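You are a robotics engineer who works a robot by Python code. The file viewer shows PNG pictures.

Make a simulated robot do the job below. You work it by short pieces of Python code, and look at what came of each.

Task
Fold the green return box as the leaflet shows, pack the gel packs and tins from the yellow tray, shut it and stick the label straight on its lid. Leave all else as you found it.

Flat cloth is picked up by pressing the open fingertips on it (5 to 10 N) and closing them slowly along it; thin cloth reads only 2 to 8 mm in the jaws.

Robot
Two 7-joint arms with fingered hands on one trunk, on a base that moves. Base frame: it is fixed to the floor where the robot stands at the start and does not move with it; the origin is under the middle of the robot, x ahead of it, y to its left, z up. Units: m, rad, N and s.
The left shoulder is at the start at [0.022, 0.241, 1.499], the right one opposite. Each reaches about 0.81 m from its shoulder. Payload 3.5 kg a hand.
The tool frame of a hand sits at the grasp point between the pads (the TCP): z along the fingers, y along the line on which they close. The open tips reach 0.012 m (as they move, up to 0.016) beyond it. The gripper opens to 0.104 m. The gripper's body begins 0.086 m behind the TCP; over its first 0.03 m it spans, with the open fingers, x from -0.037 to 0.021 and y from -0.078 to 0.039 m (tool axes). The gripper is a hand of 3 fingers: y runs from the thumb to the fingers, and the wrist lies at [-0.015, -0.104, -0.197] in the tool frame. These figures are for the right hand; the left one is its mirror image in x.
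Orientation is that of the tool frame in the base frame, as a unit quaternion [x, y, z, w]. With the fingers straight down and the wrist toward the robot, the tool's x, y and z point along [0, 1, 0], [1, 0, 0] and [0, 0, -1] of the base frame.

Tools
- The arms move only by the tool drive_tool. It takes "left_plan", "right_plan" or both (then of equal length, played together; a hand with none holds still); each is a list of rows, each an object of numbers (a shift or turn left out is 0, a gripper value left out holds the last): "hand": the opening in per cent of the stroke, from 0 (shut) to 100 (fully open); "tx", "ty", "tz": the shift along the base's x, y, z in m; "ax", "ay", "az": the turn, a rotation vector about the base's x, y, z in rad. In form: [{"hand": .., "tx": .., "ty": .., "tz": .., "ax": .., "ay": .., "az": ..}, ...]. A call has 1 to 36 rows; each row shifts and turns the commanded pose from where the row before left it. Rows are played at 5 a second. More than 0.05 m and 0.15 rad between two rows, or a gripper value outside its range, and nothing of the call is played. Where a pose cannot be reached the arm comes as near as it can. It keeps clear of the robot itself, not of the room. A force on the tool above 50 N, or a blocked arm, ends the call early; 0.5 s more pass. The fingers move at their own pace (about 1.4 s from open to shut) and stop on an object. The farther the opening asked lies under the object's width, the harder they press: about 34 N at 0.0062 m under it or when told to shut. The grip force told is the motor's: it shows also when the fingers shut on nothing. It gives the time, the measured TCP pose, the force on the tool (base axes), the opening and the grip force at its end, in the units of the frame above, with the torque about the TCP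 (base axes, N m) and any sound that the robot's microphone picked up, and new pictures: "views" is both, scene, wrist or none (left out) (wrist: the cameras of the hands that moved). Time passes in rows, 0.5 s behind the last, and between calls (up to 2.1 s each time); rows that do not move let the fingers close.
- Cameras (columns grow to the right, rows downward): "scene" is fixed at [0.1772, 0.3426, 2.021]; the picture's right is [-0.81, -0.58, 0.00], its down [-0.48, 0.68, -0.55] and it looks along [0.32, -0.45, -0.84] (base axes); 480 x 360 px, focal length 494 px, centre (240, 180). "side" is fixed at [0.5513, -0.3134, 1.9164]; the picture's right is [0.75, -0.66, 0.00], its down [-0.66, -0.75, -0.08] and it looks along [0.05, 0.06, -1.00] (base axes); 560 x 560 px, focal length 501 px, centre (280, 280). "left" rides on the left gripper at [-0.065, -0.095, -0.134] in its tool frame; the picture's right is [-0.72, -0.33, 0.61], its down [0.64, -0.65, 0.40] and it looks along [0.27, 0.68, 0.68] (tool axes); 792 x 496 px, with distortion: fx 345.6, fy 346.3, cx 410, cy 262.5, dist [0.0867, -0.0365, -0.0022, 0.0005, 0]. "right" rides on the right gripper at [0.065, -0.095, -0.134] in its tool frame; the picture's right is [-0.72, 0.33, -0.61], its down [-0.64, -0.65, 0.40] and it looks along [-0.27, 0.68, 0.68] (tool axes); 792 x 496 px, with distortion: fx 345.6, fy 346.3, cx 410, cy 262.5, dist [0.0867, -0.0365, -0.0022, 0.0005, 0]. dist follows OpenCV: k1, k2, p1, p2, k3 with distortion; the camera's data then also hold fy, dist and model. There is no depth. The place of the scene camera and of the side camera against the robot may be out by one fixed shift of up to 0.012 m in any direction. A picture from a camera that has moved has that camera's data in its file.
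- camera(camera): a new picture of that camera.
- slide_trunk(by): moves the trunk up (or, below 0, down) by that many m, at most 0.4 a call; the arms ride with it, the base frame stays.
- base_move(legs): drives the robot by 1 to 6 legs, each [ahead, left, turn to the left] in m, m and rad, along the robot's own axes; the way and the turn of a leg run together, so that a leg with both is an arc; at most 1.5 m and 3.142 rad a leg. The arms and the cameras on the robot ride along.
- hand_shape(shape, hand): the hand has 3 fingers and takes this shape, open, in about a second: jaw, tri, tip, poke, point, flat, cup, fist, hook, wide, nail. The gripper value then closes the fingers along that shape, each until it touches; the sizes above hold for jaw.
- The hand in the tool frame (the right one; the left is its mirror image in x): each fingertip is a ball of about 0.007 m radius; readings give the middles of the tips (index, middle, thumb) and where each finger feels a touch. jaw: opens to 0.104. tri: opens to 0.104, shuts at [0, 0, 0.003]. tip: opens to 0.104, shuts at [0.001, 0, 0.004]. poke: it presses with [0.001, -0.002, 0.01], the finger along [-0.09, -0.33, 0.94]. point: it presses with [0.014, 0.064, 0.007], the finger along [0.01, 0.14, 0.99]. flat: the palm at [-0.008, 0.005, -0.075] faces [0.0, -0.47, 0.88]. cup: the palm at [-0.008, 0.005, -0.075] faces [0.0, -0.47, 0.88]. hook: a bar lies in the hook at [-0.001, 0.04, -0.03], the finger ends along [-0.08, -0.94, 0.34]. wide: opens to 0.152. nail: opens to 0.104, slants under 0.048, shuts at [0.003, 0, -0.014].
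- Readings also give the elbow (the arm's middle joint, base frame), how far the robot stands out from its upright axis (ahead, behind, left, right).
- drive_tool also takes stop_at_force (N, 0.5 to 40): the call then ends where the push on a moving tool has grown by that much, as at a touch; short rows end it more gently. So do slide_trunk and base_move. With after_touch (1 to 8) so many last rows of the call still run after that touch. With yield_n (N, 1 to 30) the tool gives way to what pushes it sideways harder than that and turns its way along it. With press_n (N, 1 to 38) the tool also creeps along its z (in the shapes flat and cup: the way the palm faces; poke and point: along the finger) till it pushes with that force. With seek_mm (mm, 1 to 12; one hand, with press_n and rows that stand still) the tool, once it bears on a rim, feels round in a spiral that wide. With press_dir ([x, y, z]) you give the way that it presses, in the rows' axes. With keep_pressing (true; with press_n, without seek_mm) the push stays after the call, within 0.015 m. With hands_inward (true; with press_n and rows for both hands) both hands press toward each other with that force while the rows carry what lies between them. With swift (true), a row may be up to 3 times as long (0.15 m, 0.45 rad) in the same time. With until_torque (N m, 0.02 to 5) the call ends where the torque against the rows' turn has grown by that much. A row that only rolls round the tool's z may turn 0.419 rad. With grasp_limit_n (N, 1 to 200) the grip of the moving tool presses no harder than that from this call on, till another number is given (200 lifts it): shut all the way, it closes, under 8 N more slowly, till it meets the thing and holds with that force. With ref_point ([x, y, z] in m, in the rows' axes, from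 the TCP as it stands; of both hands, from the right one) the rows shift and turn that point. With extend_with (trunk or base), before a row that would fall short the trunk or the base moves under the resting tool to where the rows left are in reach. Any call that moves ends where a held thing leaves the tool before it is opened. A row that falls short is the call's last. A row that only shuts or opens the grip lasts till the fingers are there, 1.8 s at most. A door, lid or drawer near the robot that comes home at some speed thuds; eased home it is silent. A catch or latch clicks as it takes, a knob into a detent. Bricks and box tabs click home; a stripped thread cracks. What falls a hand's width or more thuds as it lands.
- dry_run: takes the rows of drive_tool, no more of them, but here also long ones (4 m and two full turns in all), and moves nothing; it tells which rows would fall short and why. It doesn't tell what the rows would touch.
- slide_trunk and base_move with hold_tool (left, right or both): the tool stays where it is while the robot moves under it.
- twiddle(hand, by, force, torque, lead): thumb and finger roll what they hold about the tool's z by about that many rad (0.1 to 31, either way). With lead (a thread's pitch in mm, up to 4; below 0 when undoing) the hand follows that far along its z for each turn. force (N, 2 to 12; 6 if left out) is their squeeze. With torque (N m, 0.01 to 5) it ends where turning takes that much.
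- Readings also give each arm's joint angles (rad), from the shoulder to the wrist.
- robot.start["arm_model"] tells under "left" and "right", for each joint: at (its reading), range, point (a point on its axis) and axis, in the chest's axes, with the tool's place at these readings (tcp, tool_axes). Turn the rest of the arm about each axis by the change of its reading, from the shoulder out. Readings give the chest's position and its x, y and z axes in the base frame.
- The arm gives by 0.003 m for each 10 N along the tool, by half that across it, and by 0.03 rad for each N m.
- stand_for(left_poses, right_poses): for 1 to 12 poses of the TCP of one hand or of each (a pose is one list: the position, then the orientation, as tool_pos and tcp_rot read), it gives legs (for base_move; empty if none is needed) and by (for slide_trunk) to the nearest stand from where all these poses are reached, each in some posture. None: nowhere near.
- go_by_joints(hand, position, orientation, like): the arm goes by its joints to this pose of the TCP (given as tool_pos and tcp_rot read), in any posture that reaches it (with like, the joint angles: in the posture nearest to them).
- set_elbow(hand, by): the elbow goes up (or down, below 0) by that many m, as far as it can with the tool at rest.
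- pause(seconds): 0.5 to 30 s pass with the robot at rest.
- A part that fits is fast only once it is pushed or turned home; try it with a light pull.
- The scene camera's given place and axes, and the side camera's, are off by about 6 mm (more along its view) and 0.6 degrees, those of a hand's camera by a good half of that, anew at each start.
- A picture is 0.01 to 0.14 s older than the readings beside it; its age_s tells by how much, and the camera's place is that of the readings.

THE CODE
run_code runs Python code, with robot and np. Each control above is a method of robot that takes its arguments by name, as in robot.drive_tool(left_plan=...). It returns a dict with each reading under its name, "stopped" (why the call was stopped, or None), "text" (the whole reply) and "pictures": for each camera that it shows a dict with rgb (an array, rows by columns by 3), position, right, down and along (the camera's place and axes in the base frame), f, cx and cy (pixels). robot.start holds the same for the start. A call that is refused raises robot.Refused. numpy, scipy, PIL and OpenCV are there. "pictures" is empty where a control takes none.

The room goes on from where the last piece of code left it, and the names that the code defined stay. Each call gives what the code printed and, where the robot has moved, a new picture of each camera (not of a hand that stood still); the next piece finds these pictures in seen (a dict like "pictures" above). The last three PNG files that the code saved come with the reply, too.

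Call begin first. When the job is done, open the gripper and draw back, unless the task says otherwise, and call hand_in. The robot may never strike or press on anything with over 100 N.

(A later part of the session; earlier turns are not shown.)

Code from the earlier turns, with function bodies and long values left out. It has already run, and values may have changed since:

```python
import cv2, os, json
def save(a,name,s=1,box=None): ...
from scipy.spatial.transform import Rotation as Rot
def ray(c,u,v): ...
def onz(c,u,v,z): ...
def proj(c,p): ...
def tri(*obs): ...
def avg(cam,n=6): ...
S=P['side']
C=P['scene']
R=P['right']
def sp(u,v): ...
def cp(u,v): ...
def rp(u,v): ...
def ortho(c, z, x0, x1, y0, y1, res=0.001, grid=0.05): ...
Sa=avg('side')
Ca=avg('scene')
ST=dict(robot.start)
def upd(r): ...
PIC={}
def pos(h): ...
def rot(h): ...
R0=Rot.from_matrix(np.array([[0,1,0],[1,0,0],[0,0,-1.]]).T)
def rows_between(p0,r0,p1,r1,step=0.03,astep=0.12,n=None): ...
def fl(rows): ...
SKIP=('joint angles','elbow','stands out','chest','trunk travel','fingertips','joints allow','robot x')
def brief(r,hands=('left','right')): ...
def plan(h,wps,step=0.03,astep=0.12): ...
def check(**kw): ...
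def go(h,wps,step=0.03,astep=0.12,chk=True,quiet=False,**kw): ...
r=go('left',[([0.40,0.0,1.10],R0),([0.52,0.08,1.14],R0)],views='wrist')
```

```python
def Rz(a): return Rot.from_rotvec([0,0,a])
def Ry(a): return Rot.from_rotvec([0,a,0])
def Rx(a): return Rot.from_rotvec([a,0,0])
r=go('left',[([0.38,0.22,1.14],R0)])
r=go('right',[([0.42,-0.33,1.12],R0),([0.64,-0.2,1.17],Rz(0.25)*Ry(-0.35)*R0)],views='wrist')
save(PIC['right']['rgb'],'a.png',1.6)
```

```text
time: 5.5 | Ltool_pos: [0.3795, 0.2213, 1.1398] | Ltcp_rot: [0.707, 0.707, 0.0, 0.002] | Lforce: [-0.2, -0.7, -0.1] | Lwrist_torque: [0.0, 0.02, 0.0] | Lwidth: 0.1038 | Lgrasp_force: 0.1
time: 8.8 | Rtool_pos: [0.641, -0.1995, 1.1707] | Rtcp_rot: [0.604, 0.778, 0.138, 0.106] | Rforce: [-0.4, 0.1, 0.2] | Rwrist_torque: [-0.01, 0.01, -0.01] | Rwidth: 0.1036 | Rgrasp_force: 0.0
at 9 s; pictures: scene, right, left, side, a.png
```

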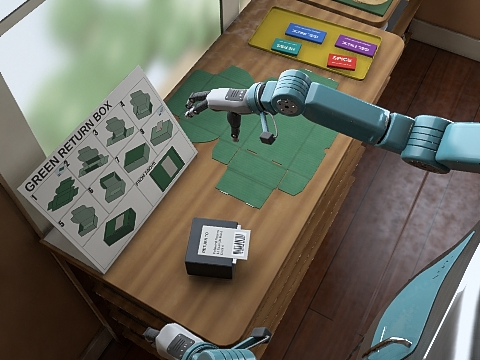

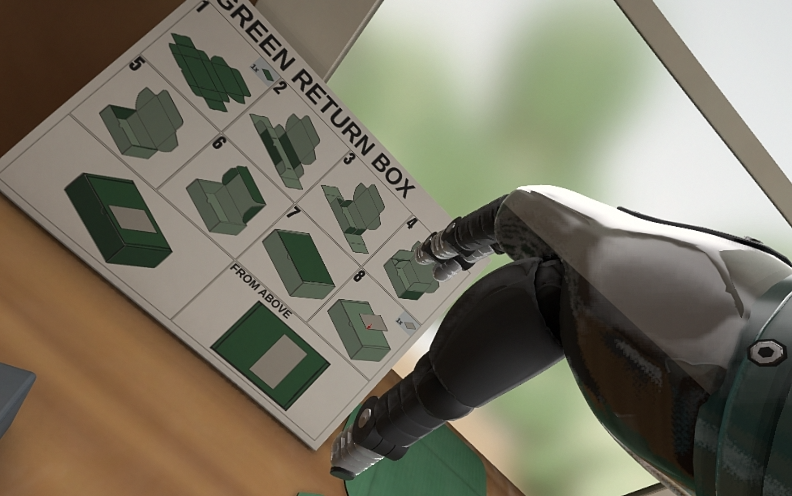

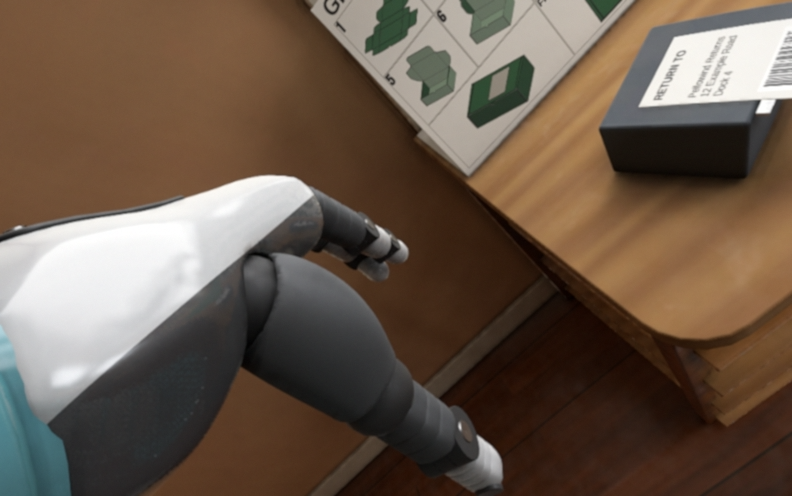

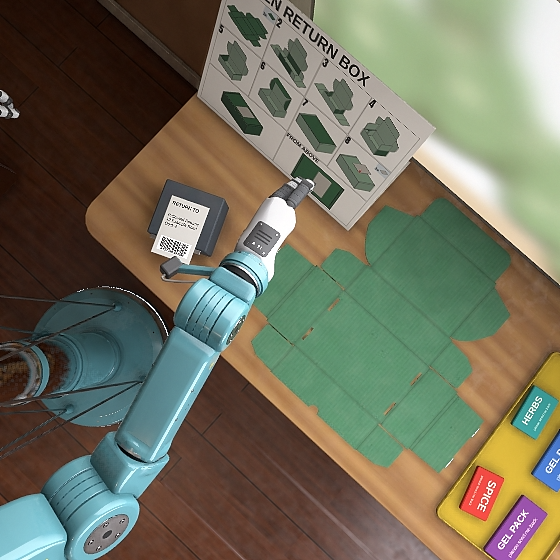

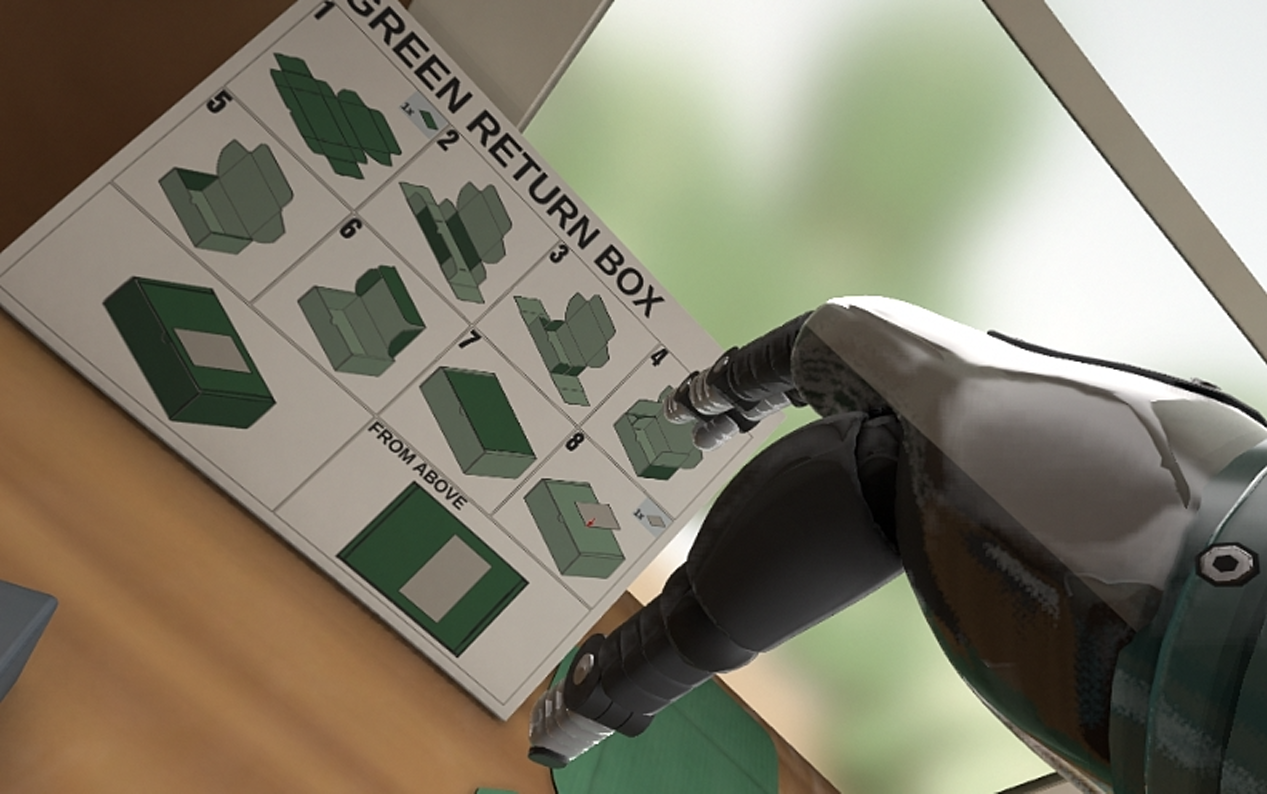

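```python
R1=avg('right',5)
bl,_=tri((R1,-2,168+0),(S,197,95)); print(bl,_)
br,_=tri((R1,315,450),(S,348,230)); print(br,_)
tr,_=tri((C,138,64),(S,436,128)); print(tr,_)
# plane through points seen in right and side
pts=[tri((R1,*a),(S,*b)) for a,b in [((315,450),(348,230)),((287,410),(329.5,209)),((210,347),(291,175)),((259,301),(303.5,153)),((330,363),(344,190)),((350,158),(325,63)),((280,88),(280,23))]]
for p in pts: print(p)
r=go('right',[([0.70,-0.27,1.13],Rz(0.1)*Ry(-0.25)*R0)],views='wrist')
R2=avg('right',5)
```

```text
[0.7329 0.1503 0.9028] [0.0017, 0.0017]
[ 0.7769 -0.2725  0.8897] [0.0045, 0.0045]
[ 0.9233 -0.2553  1.1541] [0.0082, 0.0082]
(array([ 0.7769, -0.2725,  0.8897]), [0.0045, 0.0045])
(array([ 0.7759, -0.2154,  0.9016]), [0.0041, 0.0041])
(array([ 0.7675, -0.106 ,  0.8925]), [0.0019, 0.0019])
(array([ 0.8019, -0.1027,  0.9554]), [0.0024, 0.0024])
(array([ 0.8093, -0.2111,  0.9617]), [0.0027, 0.0027])
(array([ 0.8851, -0.0505,  1.125 ]), [0.0019, 0.0019])
(array([0.8768, 0.0531, 1.1213]), [0.0004, 0.0004])
time: 10.2 | Rtool_pos: [0.6988, -0.2721, 1.1307] | Rtcp_rot: [0.665, 0.737, 0.092, 0.086] | Rforce: [0.0, -0.3, 0.6] | Rwrist_torque: [0.0, 0.0, 0.0] | Rwidth: 0.1036 | Rgrasp_force: 0.0
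at 10 s; pictures: scene, right, side
```

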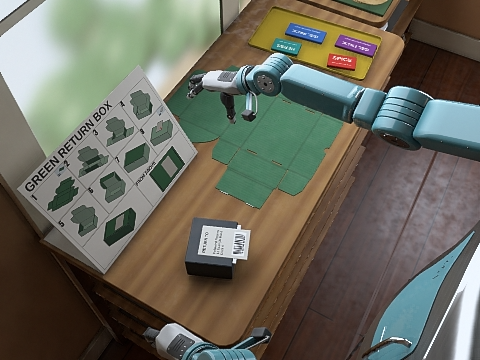

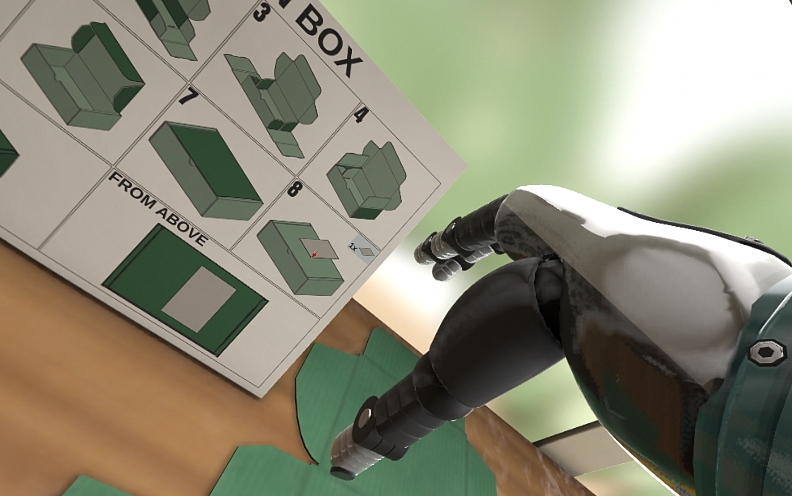

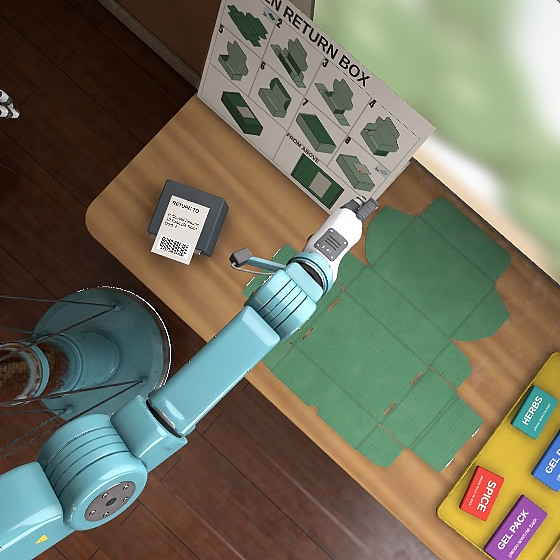

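```python
def planeview(c,o,eu,ev,w,h,res):
    U,V=np.meshgrid(np.arange(0,w,res),np.arange(0,h,res))
    p=o+U[...,None]*eu+V[...,None]*ev
    uv=proj(c,p).astype(np.float32)
    return cv2.remap(np.ascontiguousarray(c['rgb']),uv[...,0],uv[...,1],cv2.INTER_CUBIC)
th=0.105
eu=np.array([np.sin(th),-np.cos(th),0]); up=np.array([np.cos(th)*np.sin(0.5),np.sin(th)*np.sin(0.5),np.cos(0.5)])
o=np.array([0.7769,-0.2725,0.8897])-eu*0.44+up*0.31
def br_(a,g=1.5): return np.clip(a.astype(float)*g,0,255)
save(br_(planeview(R1,o,eu,-up,0.46,0.32,0.0003)),'a.png')
save(br_(planeview(R2,o+eu*0.1,eu,-up,0.36,0.32,0.00025),1.35),'b.png')
```

```text
at 10 s; pictures: a.png, b.png
```

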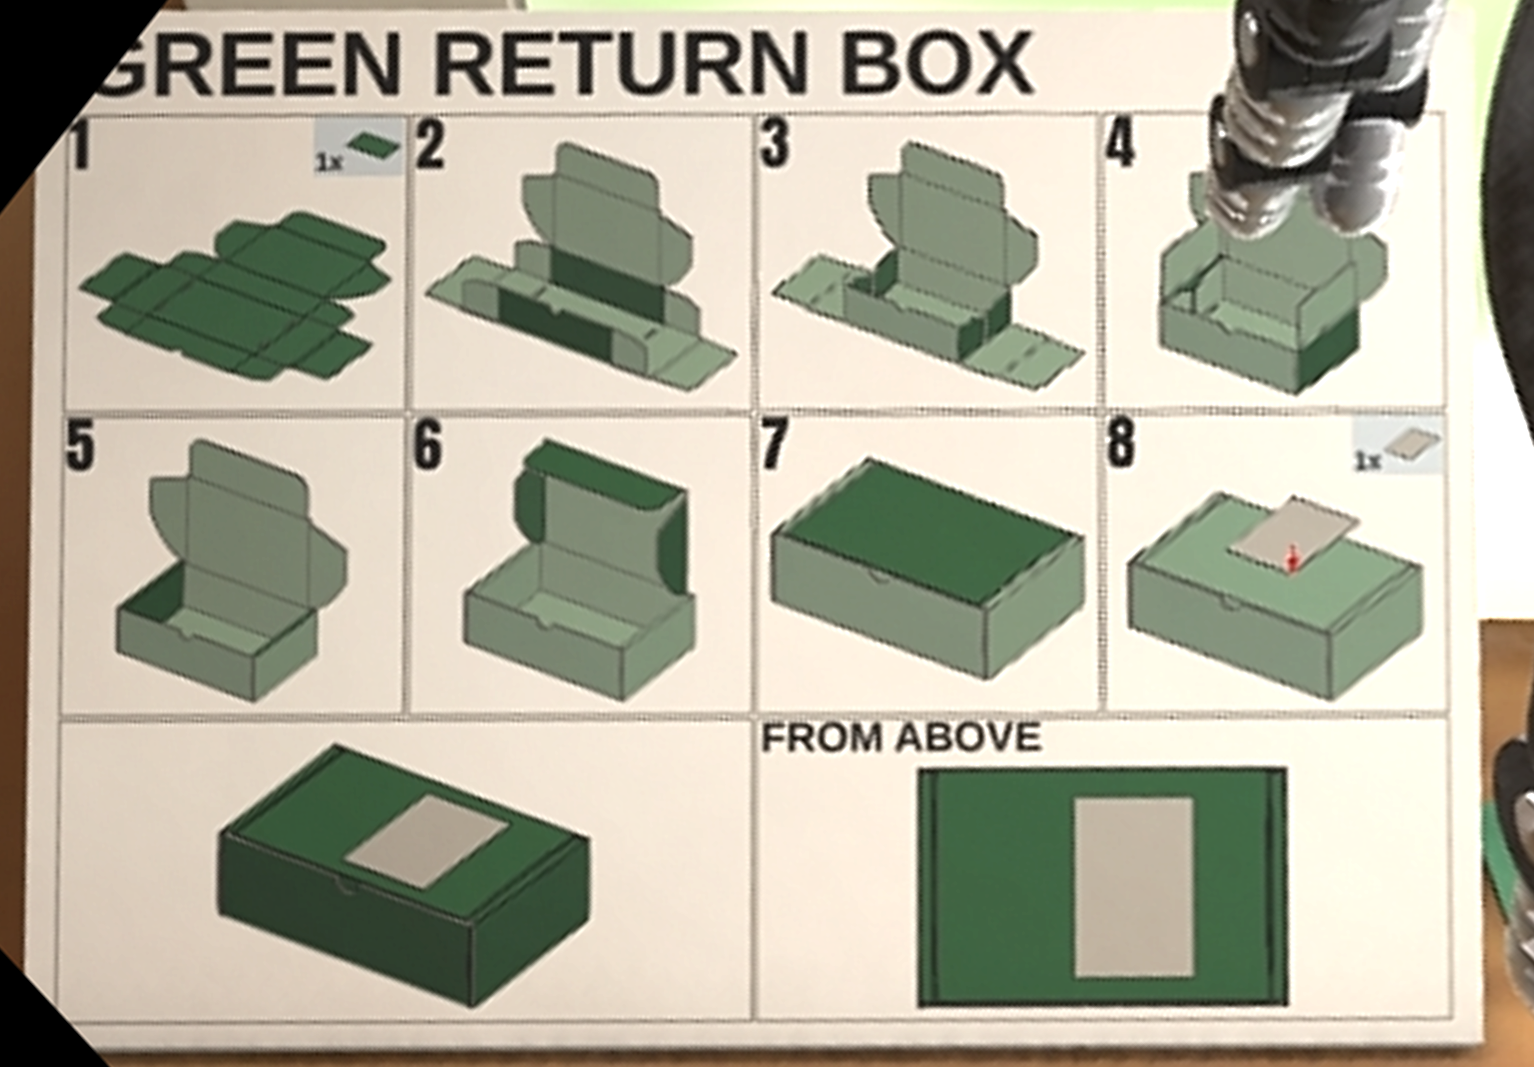

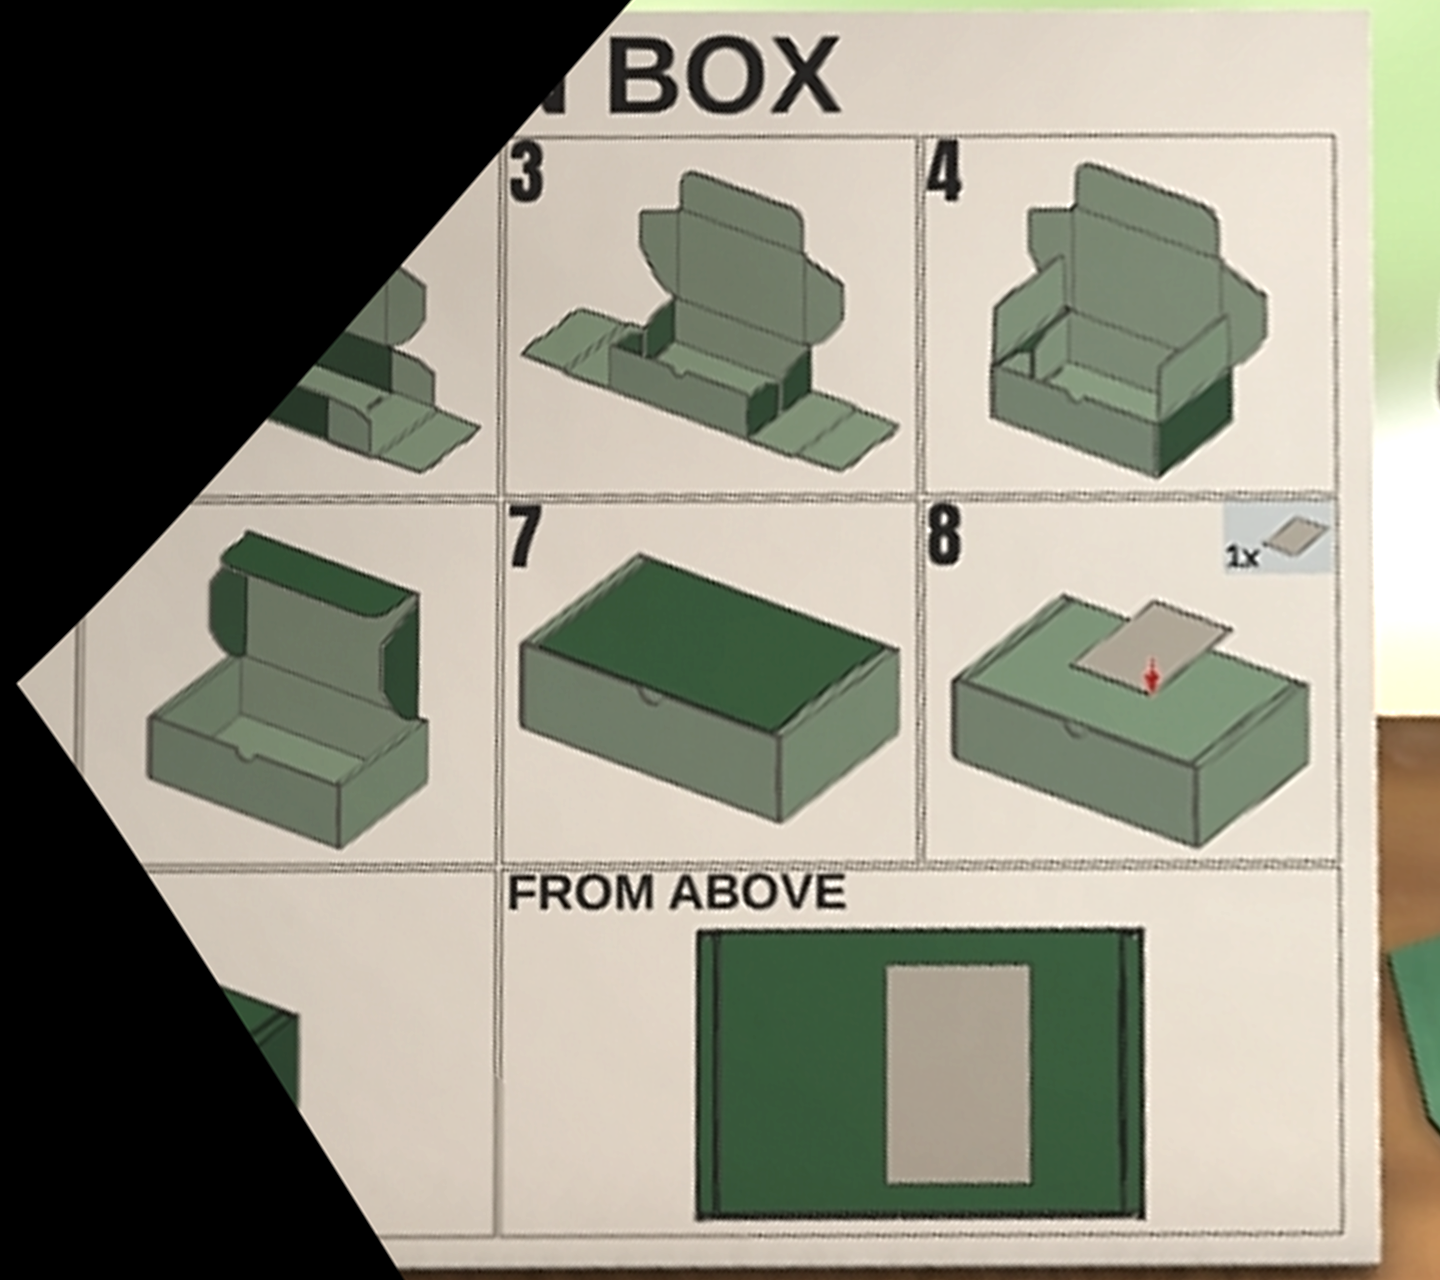

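```python
r=go('right',[([0.40,-0.25,1.15],R0)])
r=upd(robot.base_move(legs=[[0.0,-0.50,0.0],[0.0,0.0,0.105],[0.11,-0.035,0.0]]))
print(r['text'])
print({k:{a:b for a,b in v.items() if a!='rgb'} for k,v in r['pictures'].items()})
```

```text
time: 12.9 | Rtool_pos: [0.4003, -0.2495, 1.149] | Rtcp_rot: [0.708, 0.706, 0.002, 0.0] | Rforce: [-0.2, 0.4, -0.1] | Rwrist_torque: [0.02, -0.01, -0.05] | Rwidth: 0.1037 | Rgrasp_force: 0.1
time: 17.8
left_tool_pos: [0.4676, -0.264, 1.1404]
left_tcp_rot: [0.668, 0.744, 0.001, 0.0]
left_force: [0.1, 0.7, -0.3]
left_wrist_torque: [0.02, 0.01, 0.01]
left_width: 0.1038
left_grasp_force: 0.1
left_shape: jaw
left_fingertips: [[-0.0056, 0.0585, 0.0024], [0.0121, 0.0587, 0.0042], [-0.0001, -0.0596, 0.0023]]
left_joint angles: [0.234, 0.787, -0.639, 2.257, 0.284, -1.428, 0.899]
left_elbow: [0.1641, -0.0721, 1.2873]
right_tool_pos: [0.5377, -0.7281, 1.1498]
right_tcp_rot: [0.669, 0.743, 0.001, 0.0]
right_force: [-0.3, 0.5, -0.4]
right_wrist_torque: [-0.02, -0.01, 0.01]
right_width: 0.1037
right_grasp_force: 0.2
right_shape: jaw
right_fingertips: [[0.0058, 0.0581, 0.0037], [-0.0113, 0.0592, 0.0041], [0.0003, -0.0587, 0.0019]]
right_joint angles: [0.101, 0.604, -0.307, 2.203, 0.309, -1.463, 0.572]
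right_elbow: [0.2319, -0.9156, 1.2485]
trunk travel left (down, up): [-0.594, 0.16]
robot x, y, heading: [0.1144, -0.5255, 0.106]
stands out: [0.475, 0.24, 0.517, 0.477]
chest position: [0.1135, -0.522, 1.5002]
chest axes: [[0.9942, 0.1071, -0.0052], [-0.1071, 0.9942, -0.0003], [0.0052, 0.0008, 1.0]]
{'scene': {'position': array([0.1772, 0.3426, 2.021 ]), 'right': array([-0.8149, -0.5797,  0.    ]), 'down': array([-0.4843,  0.6808, -0.5494]), 'along': array([ 0.3185, -0.4477, -0.8355]), 'f': 494.5, 'cx': 240.0, 'cy': 180.0, 'age_s': 0.066}}
at 18 s; pictures: scene, right, left, side
```

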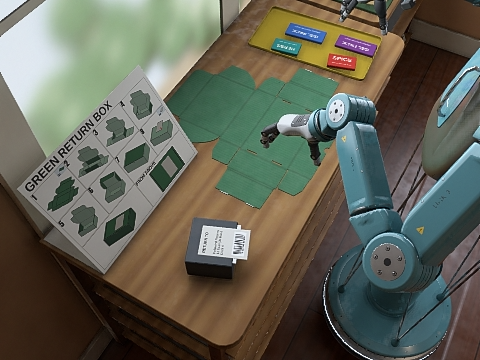

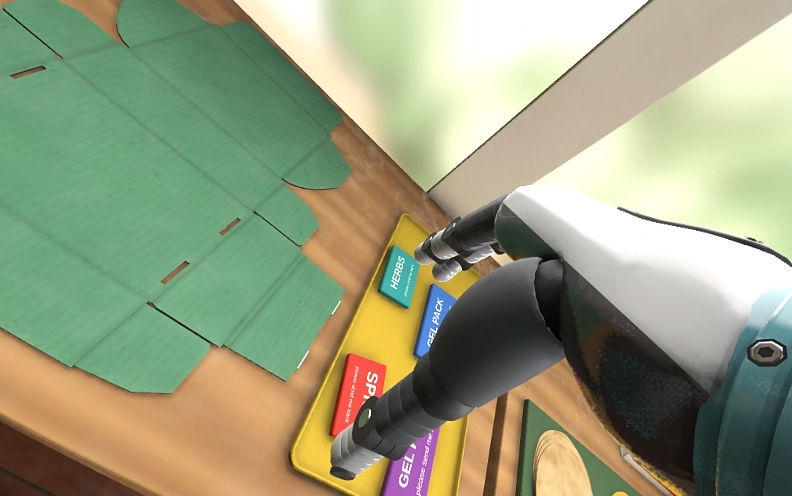

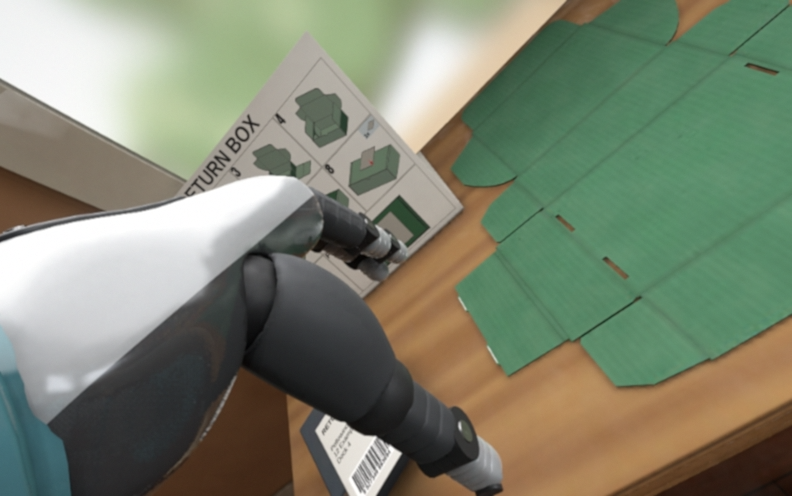

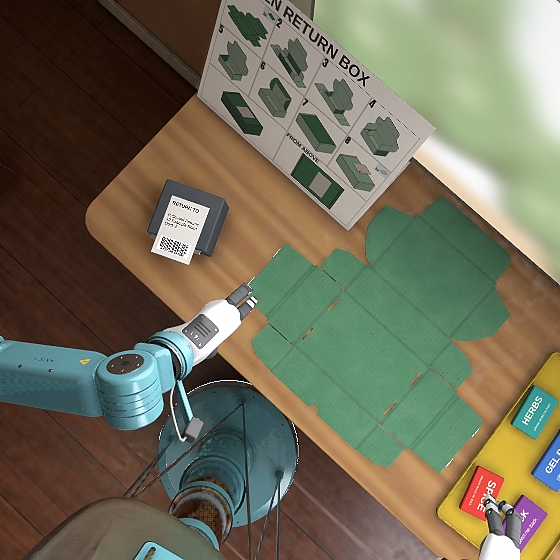

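```python
TH=0.105
def frame(z,y):
    z=np.array(z,float);z/=np.linalg.norm(z);y=np.array(y,float);y-=z*(y@z);y/=np.linalg.norm(y)
    return Rot.from_matrix(np.array([np.cross(y,z),y,z]).T)
Rh=Rz(-0.6)*frame([1,0,0],[0,1,0])
r=go('left',[([0.52,-0.30,1.25],None),([0.60,-0.42,1.40],Rh)],views='both')
print(r['text'])
```

```text
time: 22.2 | Ltool_pos: [0.6005, -0.4202, 1.4005] | Ltcp_rot: [0.209, 0.675, -0.209, 0.676] | Lforce: [0.0, -1.0, -0.4] | Lwrist_torque: [0.02, 0.03, 0.01] | Lwidth: 0.1038 | Lgrasp_force: 0.0
time: 22.2
left_tool_pos: [0.6005, -0.4202, 1.4005]
left_tcp_rot: [0.209, 0.675, -0.209, 0.676]
left_force: [0.0, -1.0, -0.4]
left_wrist_torque: [0.02, 0.03, 0.01]
left_width: 0.1038
left_grasp_force: 0.0
left_shape: jaw
left_fingertips: [[-0.0056, 0.0585, 0.0024], [0.0121, 0.0587, 0.0042], [-0.0001, -0.0596, 0.0023]]
left_joint angles: [0.234, 0.068, -0.599, 2.206, -0.618, -0.986, 2.155]
left_elbow: [0.201, -0.266, 1.211]
right_tool_pos: [0.5377, -0.7276, 1.1495]
right_tcp_rot: [0.669, 0.743, 0.001, 0.0]
right_force: [0.4, -0.1, 0.7]
right_wrist_torque: [-0.02, -0.02, -0.01]
right_width: 0.1037
right_grasp_force: 0.1
right_shape: jaw
right_fingertips: [[0.0058, 0.0581, 0.0037], [-0.0113, 0.0592, 0.0041], [0.0003, -0.0587, 0.0019]]
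right_joint angles: [0.101, 0.604, -0.307, 2.204, 0.309, -1.464, 0.572]
right_elbow: [0.2319, -0.9156, 1.2485]
left joints allow a turn about the tool's z of: [6.109, -0.349]
trunk travel left (down, up): [-0.594, 0.16]
robot x, y, heading: [0.1147, -0.5256, 0.106]
stands out: [0.546, 0.24, 0.316, 0.478]
chest position: [0.1156, -0.5213, 1.5002]
chest axes: [[0.9942, 0.1071, -0.0062], [-0.1071, 0.9942, 0.0002], [0.0062, 0.0005, 1.0]]
at 22 s; pictures: scene, left, side
```

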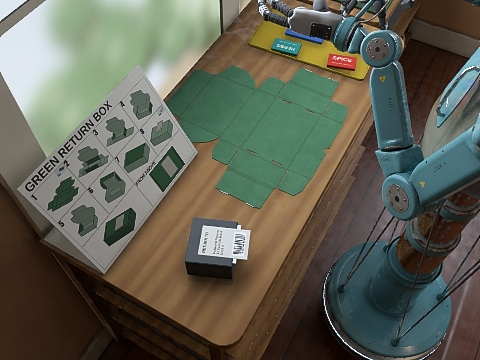

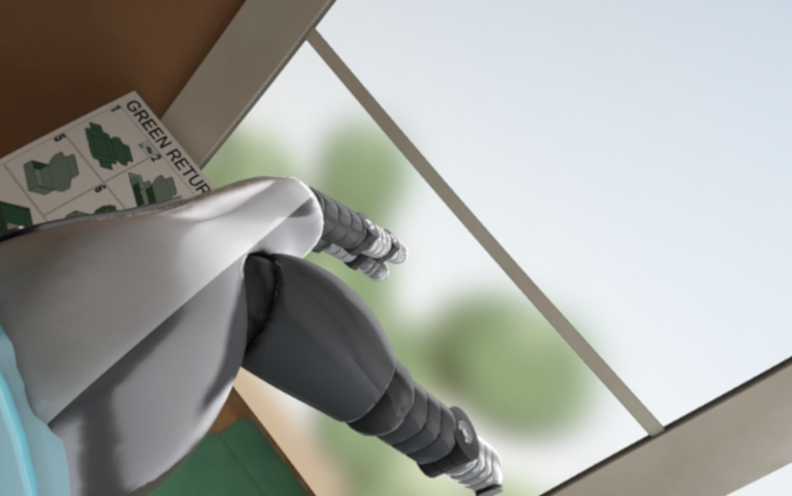

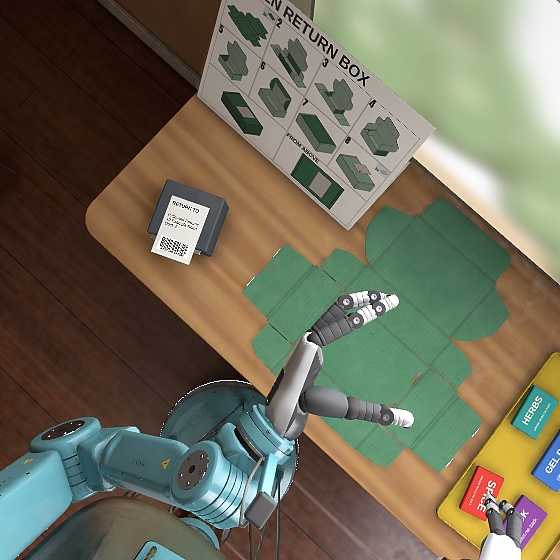

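```python
r=go('left',[([0.62,-0.36,1.50],Rh)],quiet=True)
def hrow(h,v,n=1,**kw):
    return upd(robot.drive_tool(**{h+'_plan':[{'hand':float(v)}]*n},**kw))
def shape(h,s): return upd(robot.hand_shape(shape=s,hand=h))
def prof(label):
    c=robot.camera(camera='side')['pictures']['side']
    M=rot('left').as_matrix(); o=pos('left')+M@np.array([0,0.13,-0.17])
    im=planeview(c,o,M[:,2],-M[:,1],0.21,0.24,0.0006)
    for z in np.arange(-0.16,0.04,0.02):
        for y in np.arange(-0.10,0.13,0.02):
            cv2.drawMarker(im,(int(round((z+0.17)/0.0006)),int(round((0.13-y)/0.0006))),(255,255,0) if abs(z)+abs(y)>1e-6 else (255,0,0),cv2.MARKER_CROSS,4 if abs(z)+abs(y)>1e-6 else 10,1)
    for t in ST['left_fingertips']:
        cv2.circle(im,(int(round((t[2]+0.17)/0.0006)),int(round((0.13-t[1])/0.0006))),11,(255,0,255),1)
    cv2.putText(im,label,(5,15),0,0.55,(255,255,255),2)
    print(label,ST['left_width'],ST['left_fingertips'])
    return im
ims=[]
for s,vs in [('jaw',[100,40,0]),('tip',[40,0]),('nail',[45,25,0]),('poke',[100]),('point',[100]),('flat',[100,50]),('hook',[100,0]),('fist',[100]),('wide',[100])]:
    shape('left',s)
    for v in vs:
        hrow('left',v); ims.append(prof('%s %d'%(s,v)))
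shape('left','jaw')
save(np.vstack([np.hstack(ims[0:4]),np.hstack(ims[4:8])]),'a.png')
save(np.vstack([np.hstack(ims[8:12]),np.hstack(ims[12:16])]),'b.png')
```

```text
jaw 100 0.1038 [[-0.0056, 0.0585, 0.0024], [0.0121, 0.0587, 0.0042], [-0.0001, -0.0596, 0.0023]]
jaw 40 0.0371 [[-0.0063, 0.026, 0.0042], [0.011, 0.0278, 0.0039], [0.0, -0.026, 0.003]]
jaw 0 0.0001 [[-0.0063, 0.0033, 0.0042], [0.0102, 0.0009, 0.0039], [0.0007, -0.0025, 0.0016]]
tip 40 0.0397 [[-0.0011, 0.0273, 0.0047], [0.0089, -0.0044, -0.0465], [0.0002, -0.0293, 0.003]]
tip 0 0.0001 [[-0.0021, 0.0033, 0.0038], [0.0092, -0.0036, -0.048], [0.0004, -0.0062, 0.0032]]
nail 45 0.0444 [[-0.0005, 0.0289, -0.0134], [0.0092, -0.0036, -0.048], [-0.0011, -0.0281, -0.0149]]
nail 25 0.0254 [[-0.0024, 0.0187, -0.014], [0.0084, -0.0039, -0.0465], [-0.0027, -0.0199, -0.0152]]
nail 0 0.0 [[-0.0038, 0.0028, -0.0143], [0.0088, -0.0042, -0.0483], [-0.003, -0.0064, -0.0153]]
poke 100 0.0 [[-0.0019, 0.0009, 0.0034], [0.0084, -0.0035, -0.0469], [-0.0074, -0.0021, -0.0412]]
point 100 0.0962 [[-0.0137, 0.0626, -0.0002], [0.0099, -0.0066, -0.0568], [-0.0172, 0.0308, -0.0263]]
flat 100 0.0002 [[-0.0119, 0.0966, -0.0248], [0.0114, 0.1058, -0.0189], [-0.0398, 0.0575, -0.0464]]
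flat 50 0.0002 [[-0.0119, 0.0966, -0.0248], [0.0114, 0.1058, -0.0189], [-0.0418, 0.0572, -0.047]]
hook 100 0.0399 [[-0.008, 0.033, -0.0156], [0.0112, 0.0368, -0.0107], [-0.0488, 0.0484, -0.042]]
hook 0 0.0009 [[-0.0065, 0.003, -0.0534], [0.0104, 0.0031, -0.0526], [-0.0447, 0.0507, -0.043]]
fist 100 0.0961 [[-0.0053, -0.006, -0.0577], [0.0105, -0.0078, -0.056], [-0.0195, 0.0174, -0.02]]
wide 100 0.1522 [[-0.006, 0.0821, -0.0147], [0.0117, 0.0833, -0.0131], [-0.0005, -0.0839, -0.0142]]
at 57 s; pictures: scene, left, side, a.png, b.png
```

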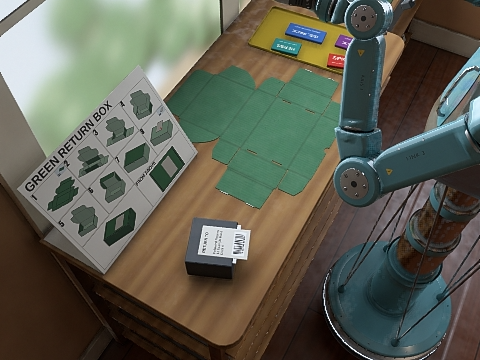

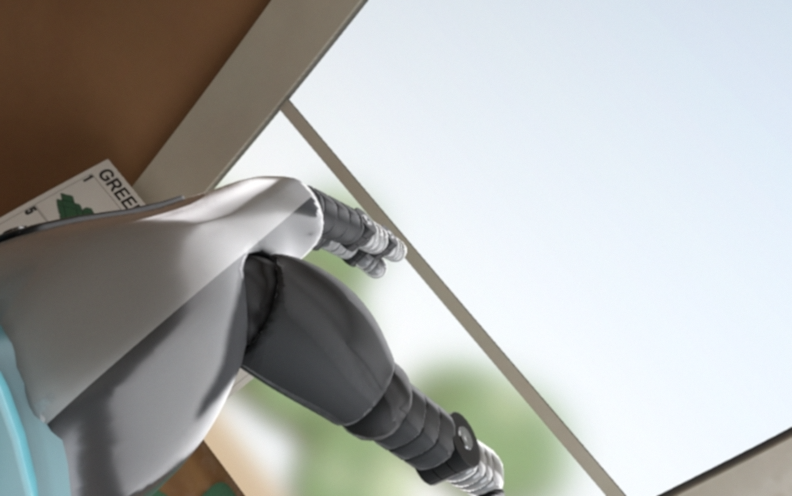

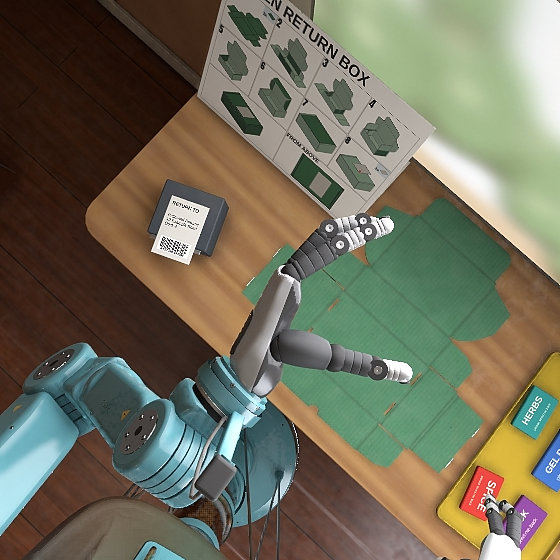

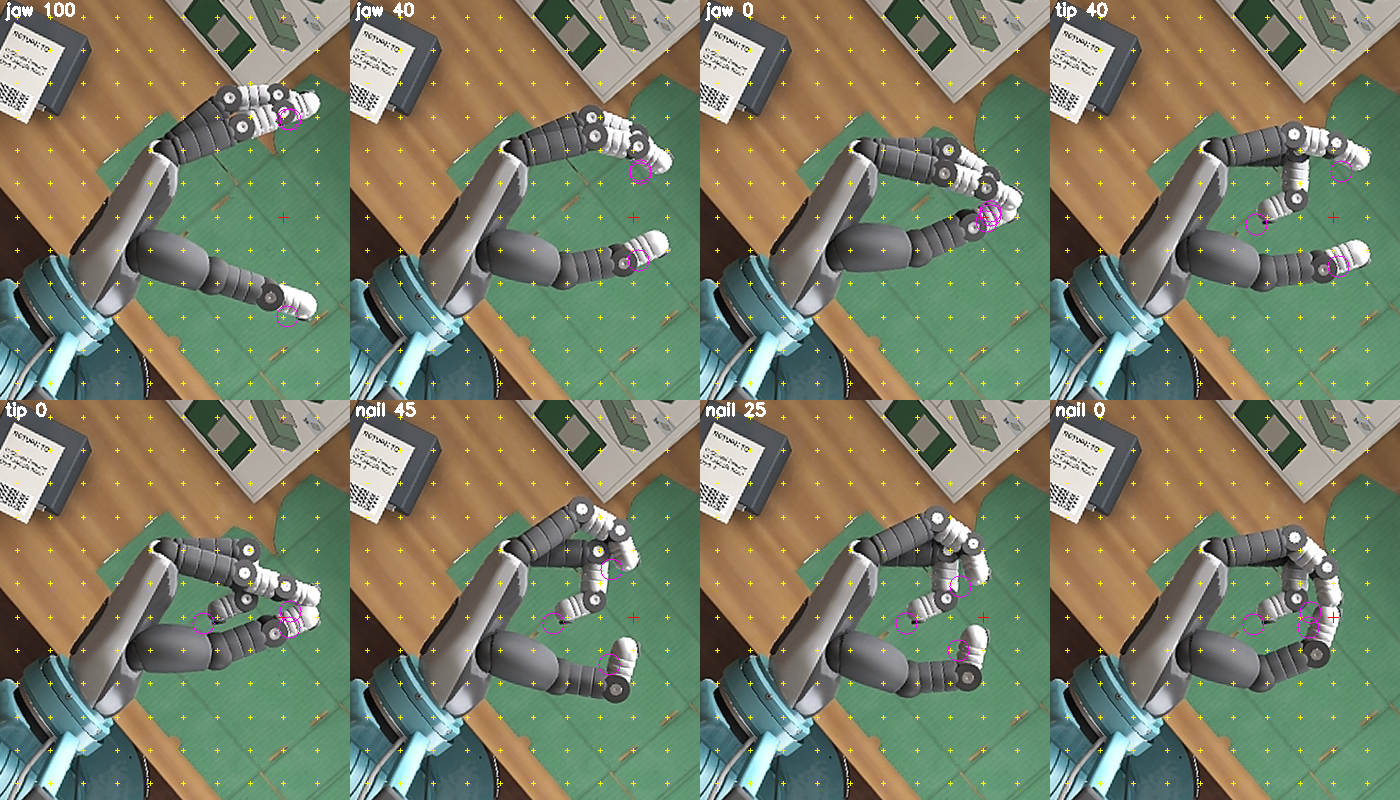

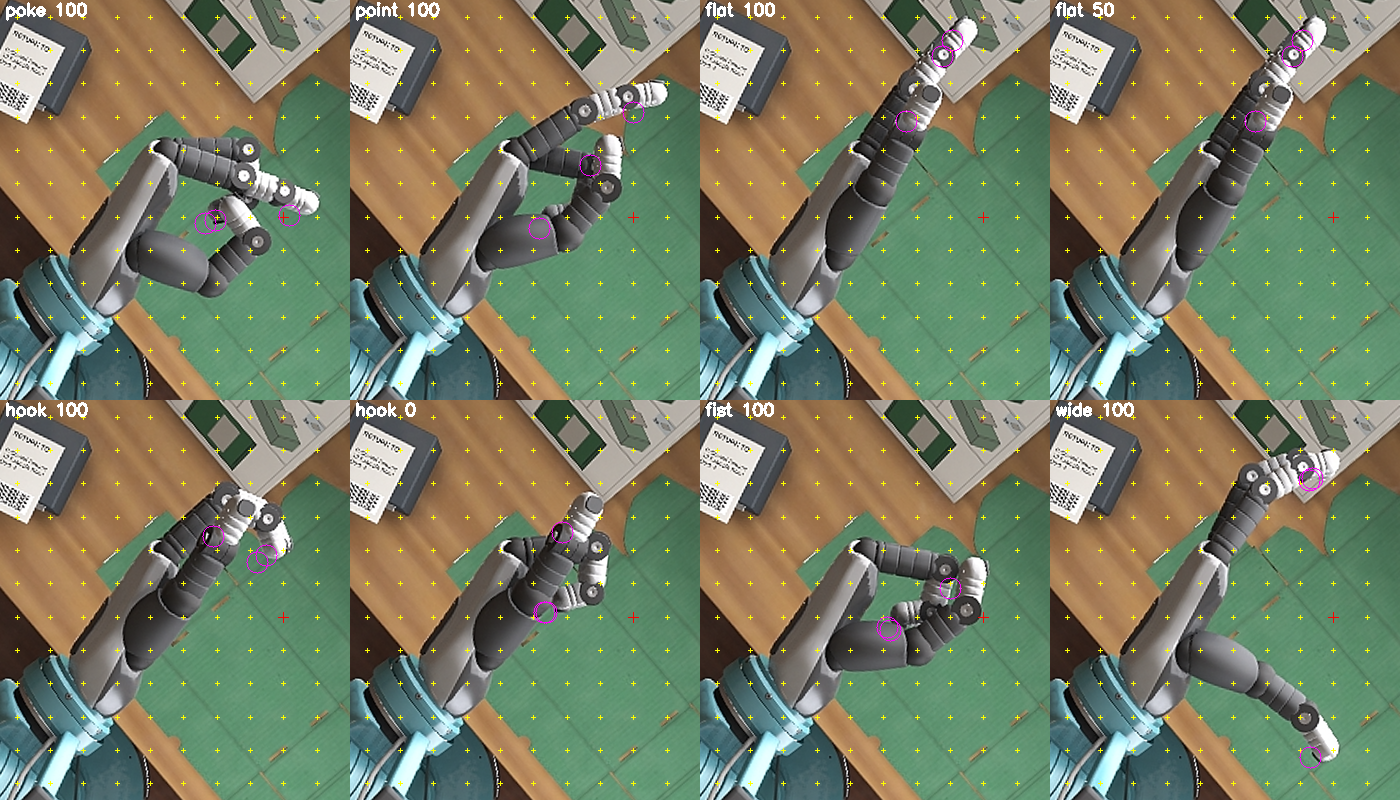

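```python
RD=Rz(TH)*R0
def W(u,v,z): # table frame -> base
    return np.array([0.62+u*np.cos(TH)-v*np.sin(TH),-0.475+u*np.sin(TH)+v*np.cos(TH),z])
def Tb(p):
    d=np.array(p,float)-[0.62,-0.475,0]; return Rz(-TH).apply(d)
CAL=[]
def shot(h,n=3):
    c=avg(h,n); c['tp']=pos(h); c['tr']=rot(h); c['hand']=h; return c
go('left',[(W(-0.1,0.25,1.2),RD)],quiet=True)
for u,v,z,yaw,pit in [(-0.05,0.18,1.10,0,0),(-0.02,0.08,1.10,-0.5,0.1),(-0.05,0.22,1.12,-0.9,0.2),(-0.05,0.1,1.15,0.4,0.3),(0.0,0.05,1.05,0.1,0.2)]:
    try:
        go('left',[(W(u,v,z),Rz(TH+yaw)*Ry(pit)*R0)],quiet=True); CAL.append(shot('left'))
    except Exception as e: print(e)
go('left',[(W(-0.1,0.30,1.15),RD)],quiet=True)
for u,v,z,yaw,pit in [(-0.05,-0.18,1.10,0,0),(-0.02,-0.08,1.10,0.5,0.1),(-0.05,-0.22,1.12,0.9,0.2),(-0.05,-0.1,1.15,-0.4,0.3),(0.0,-0.05,1.05,-0.1,0.2),(0.05,-0.2,1.05,0.3,0.2),(0.0,0.05,1.05,0.3,0.3)]:
    try:
        go('right',[(W(u,v,z),Rz(TH+yaw)*Ry(pit)*R0)],quiet=True); CAL.append(shot('right'))
    except Exception as e: print(e)
go('right',[(W(-0.13,-0.25,1.05),RD)],quiet=True)
shape('right','poke')
go('right',[(W(-0.14,-0.25,0.93),RD)])
r=go('right',[(W(-0.14,-0.25,0.88),RD)],step=0.002,stop_at_force=3)
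print(r['text'])
print(len(CAL))
```

```text
time: 110.5 | Rtool_pos: [0.5068, -0.7383, 0.9301] | Rtcp_rot: [0.671, 0.741, 0.0, -0.002] | Rforce: [0.1, 0.7, 0.5] | Rwrist_torque: [-0.01, 0.0, 0.0] | Rwidth: 0.0001 | Rgrasp_force: 0.0
time: 113.7 | Rtool_pos: [0.5079, -0.7391, 0.9109] | Rtcp_rot: [0.67, 0.742, -0.001, 0.001] | Rforce: [0.3, -0.8, -0.1] | Rwrist_torque: [-0.03, 0.0, -0.02] | Rwidth: 0.0001 | Rgrasp_force: 0.0 | Rtouch: [[0.0062, 0.0021, 0.0107], -, -] | stopped in row 13 (right hand): the force on the tool changed by as much as was asked; the commanded pose now lies on the row's line, as far along as the tool got
time: 113.7
left_tool_pos: [0.4896, -0.1864, 1.1496]
left_tcp_rot: [0.668, 0.744, -0.001, 0.0]
left_force: [-0.3, 0.8, 0.1]
left_wrist_torque: [-0.02, 0.02, 0.02]
left_width: 0.096
left_grasp_force: 0.1
left_shape: jaw
left_fingertips: [[-0.0062, 0.0579, 0.0026], [0.0116, 0.0588, 0.004], [-0.0001, -0.0603, 0.0018]]
left_joint angles: [0.637, 1.175, -1.049, 2.142, 0.531, -1.082, 1.084]
left_elbow: [0.1776, -0.0035, 1.3933]
right_tool_pos: [0.5079, -0.7391, 0.9109]
right_tcp_rot: [0.67, 0.742, -0.001, 0.001]
right_force: [0.3, -0.8, -0.1]
right_wrist_torque: [-0.03, 0.0, -0.02]
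right_width: 0.0001
right_grasp_force: 0.0
right_shape: poke
right_fingertips: [[0.0032, -0.0013, 0.0036], [-0.009, -0.0039, -0.0464], [0.0068, -0.0037, -0.0411]]
right_touch: [[0.0062, 0.0021, 0.0107], -, -]
right_joint angles: [0.316, 0.754, -1.196, 1.511, -0.115, -0.714, 1.389]
right_elbow: [0.2624, -0.9371, 1.2761]
right joints allow a turn about the tool's z of: [2.618, -2.269]
trunk travel left (down, up): [-0.594, 0.16]
robot x, y, heading: [0.1147, -0.5255, 0.106]
stands out: [0.486, 0.24, 0.581, 0.501]
chest position: [0.1152, -0.5235, 1.5]
chest axes: [[0.9942, 0.1071, -0.006], [-0.1071, 0.9942, 0.0], [0.006, 0.0007, 1.0]]
stopped in row 13 (right hand): the force on the tool changed by as much as was asked; the commanded pose now lies on the row's line, as far along as the tool got
12
at 114 s; pictures: scene, right, left, side
```

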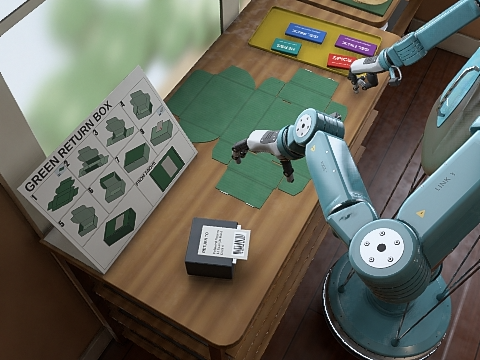

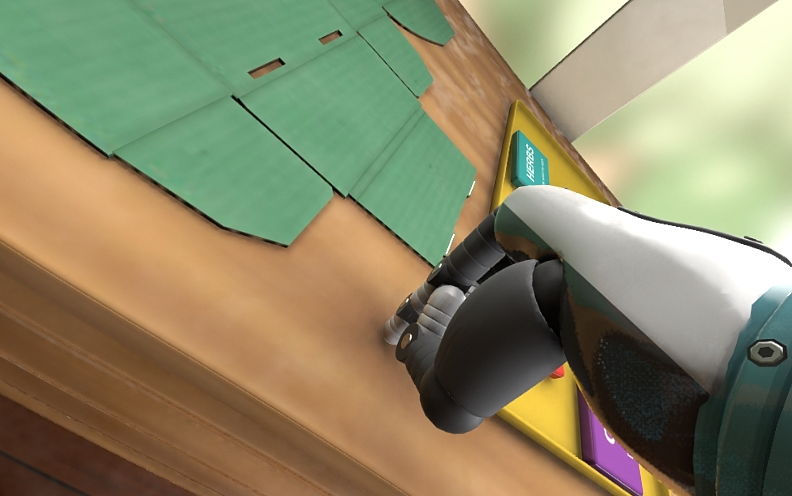

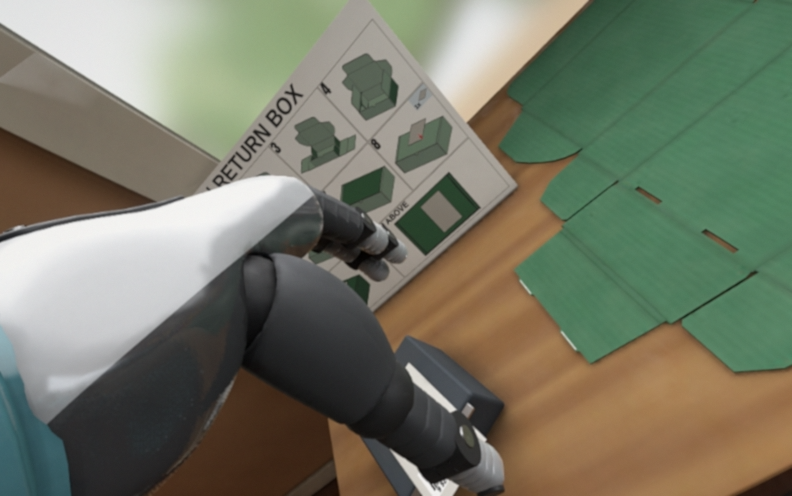

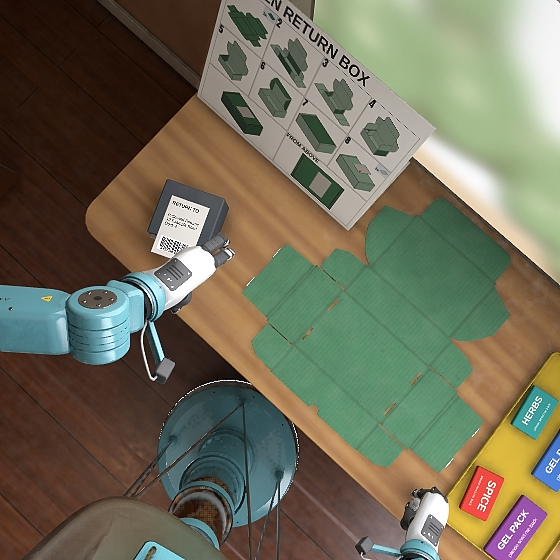

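```python
ZT=0.900
go('right',[(W(-0.13,-0.27,1.03),RD)],quiet=True)
def tview(c,z,u0,u1,v0,v1,res=0.001,img=None):
    us=u1-np.arange(int(round((u1-u0)/res)))*res; vs=v1-np.arange(int(round((v1-v0)/res)))*res
    U,V=np.meshgrid(us,vs,indexing='ij')
    p=np.moveaxis(W(U,V,np.full_like(U,z)),0,-1)
    uv=proj(c,p).astype(np.float32)
    return cv2.remap(np.ascontiguousarray(c['rgb'] if img is None else img),uv[...,0],uv[...,1],cv2.INTER_CUBIC if img is None else cv2.INTER_LINEAR,borderValue=(0 if img is None else np.nan))
def tgrid(im,u0,u1,v0,v1,res,g=0.02,lab=0.04):
    im=im.copy()
    for u in np.arange(np.ceil(u0/g)*g,u1,g):
        r=int(round((u1-u)/res))
        if abs(u/lab-round(u/lab))<1e-6: cv2.putText(im,'%.2f'%u,(2,r+4),0,0.4,(255,255,0),1)
        for v in np.arange(np.ceil(v0/g)*g,v1,g):
            cv2.drawMarker(im,(int(round((v1-v)/res)),r),(255,255,0),cv2.MARKER_CROSS,3,1)
    for v in np.arange(np.ceil(v0/lab)*lab,v1,lab):
        cv2.putText(im,'%.2f'%v,(int(round((v1-v)/res))-18,12),0,0.4,(255,255,0),1)
    return im
B=(-0.2,0.4,-0.32,0.32)
save(tgrid(tview(Sa,0.903,*B,0.0005),*B,0.0005),'a.png')
save(np.vstack([np.hstack([tview(c,0.903,*B,0.002) for c in CAL[i:i+4]]) for i in (0,4,8)]),'b.png')
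```

```text
at 117 s; pictures: scene, right, side, a.png, b.png
```

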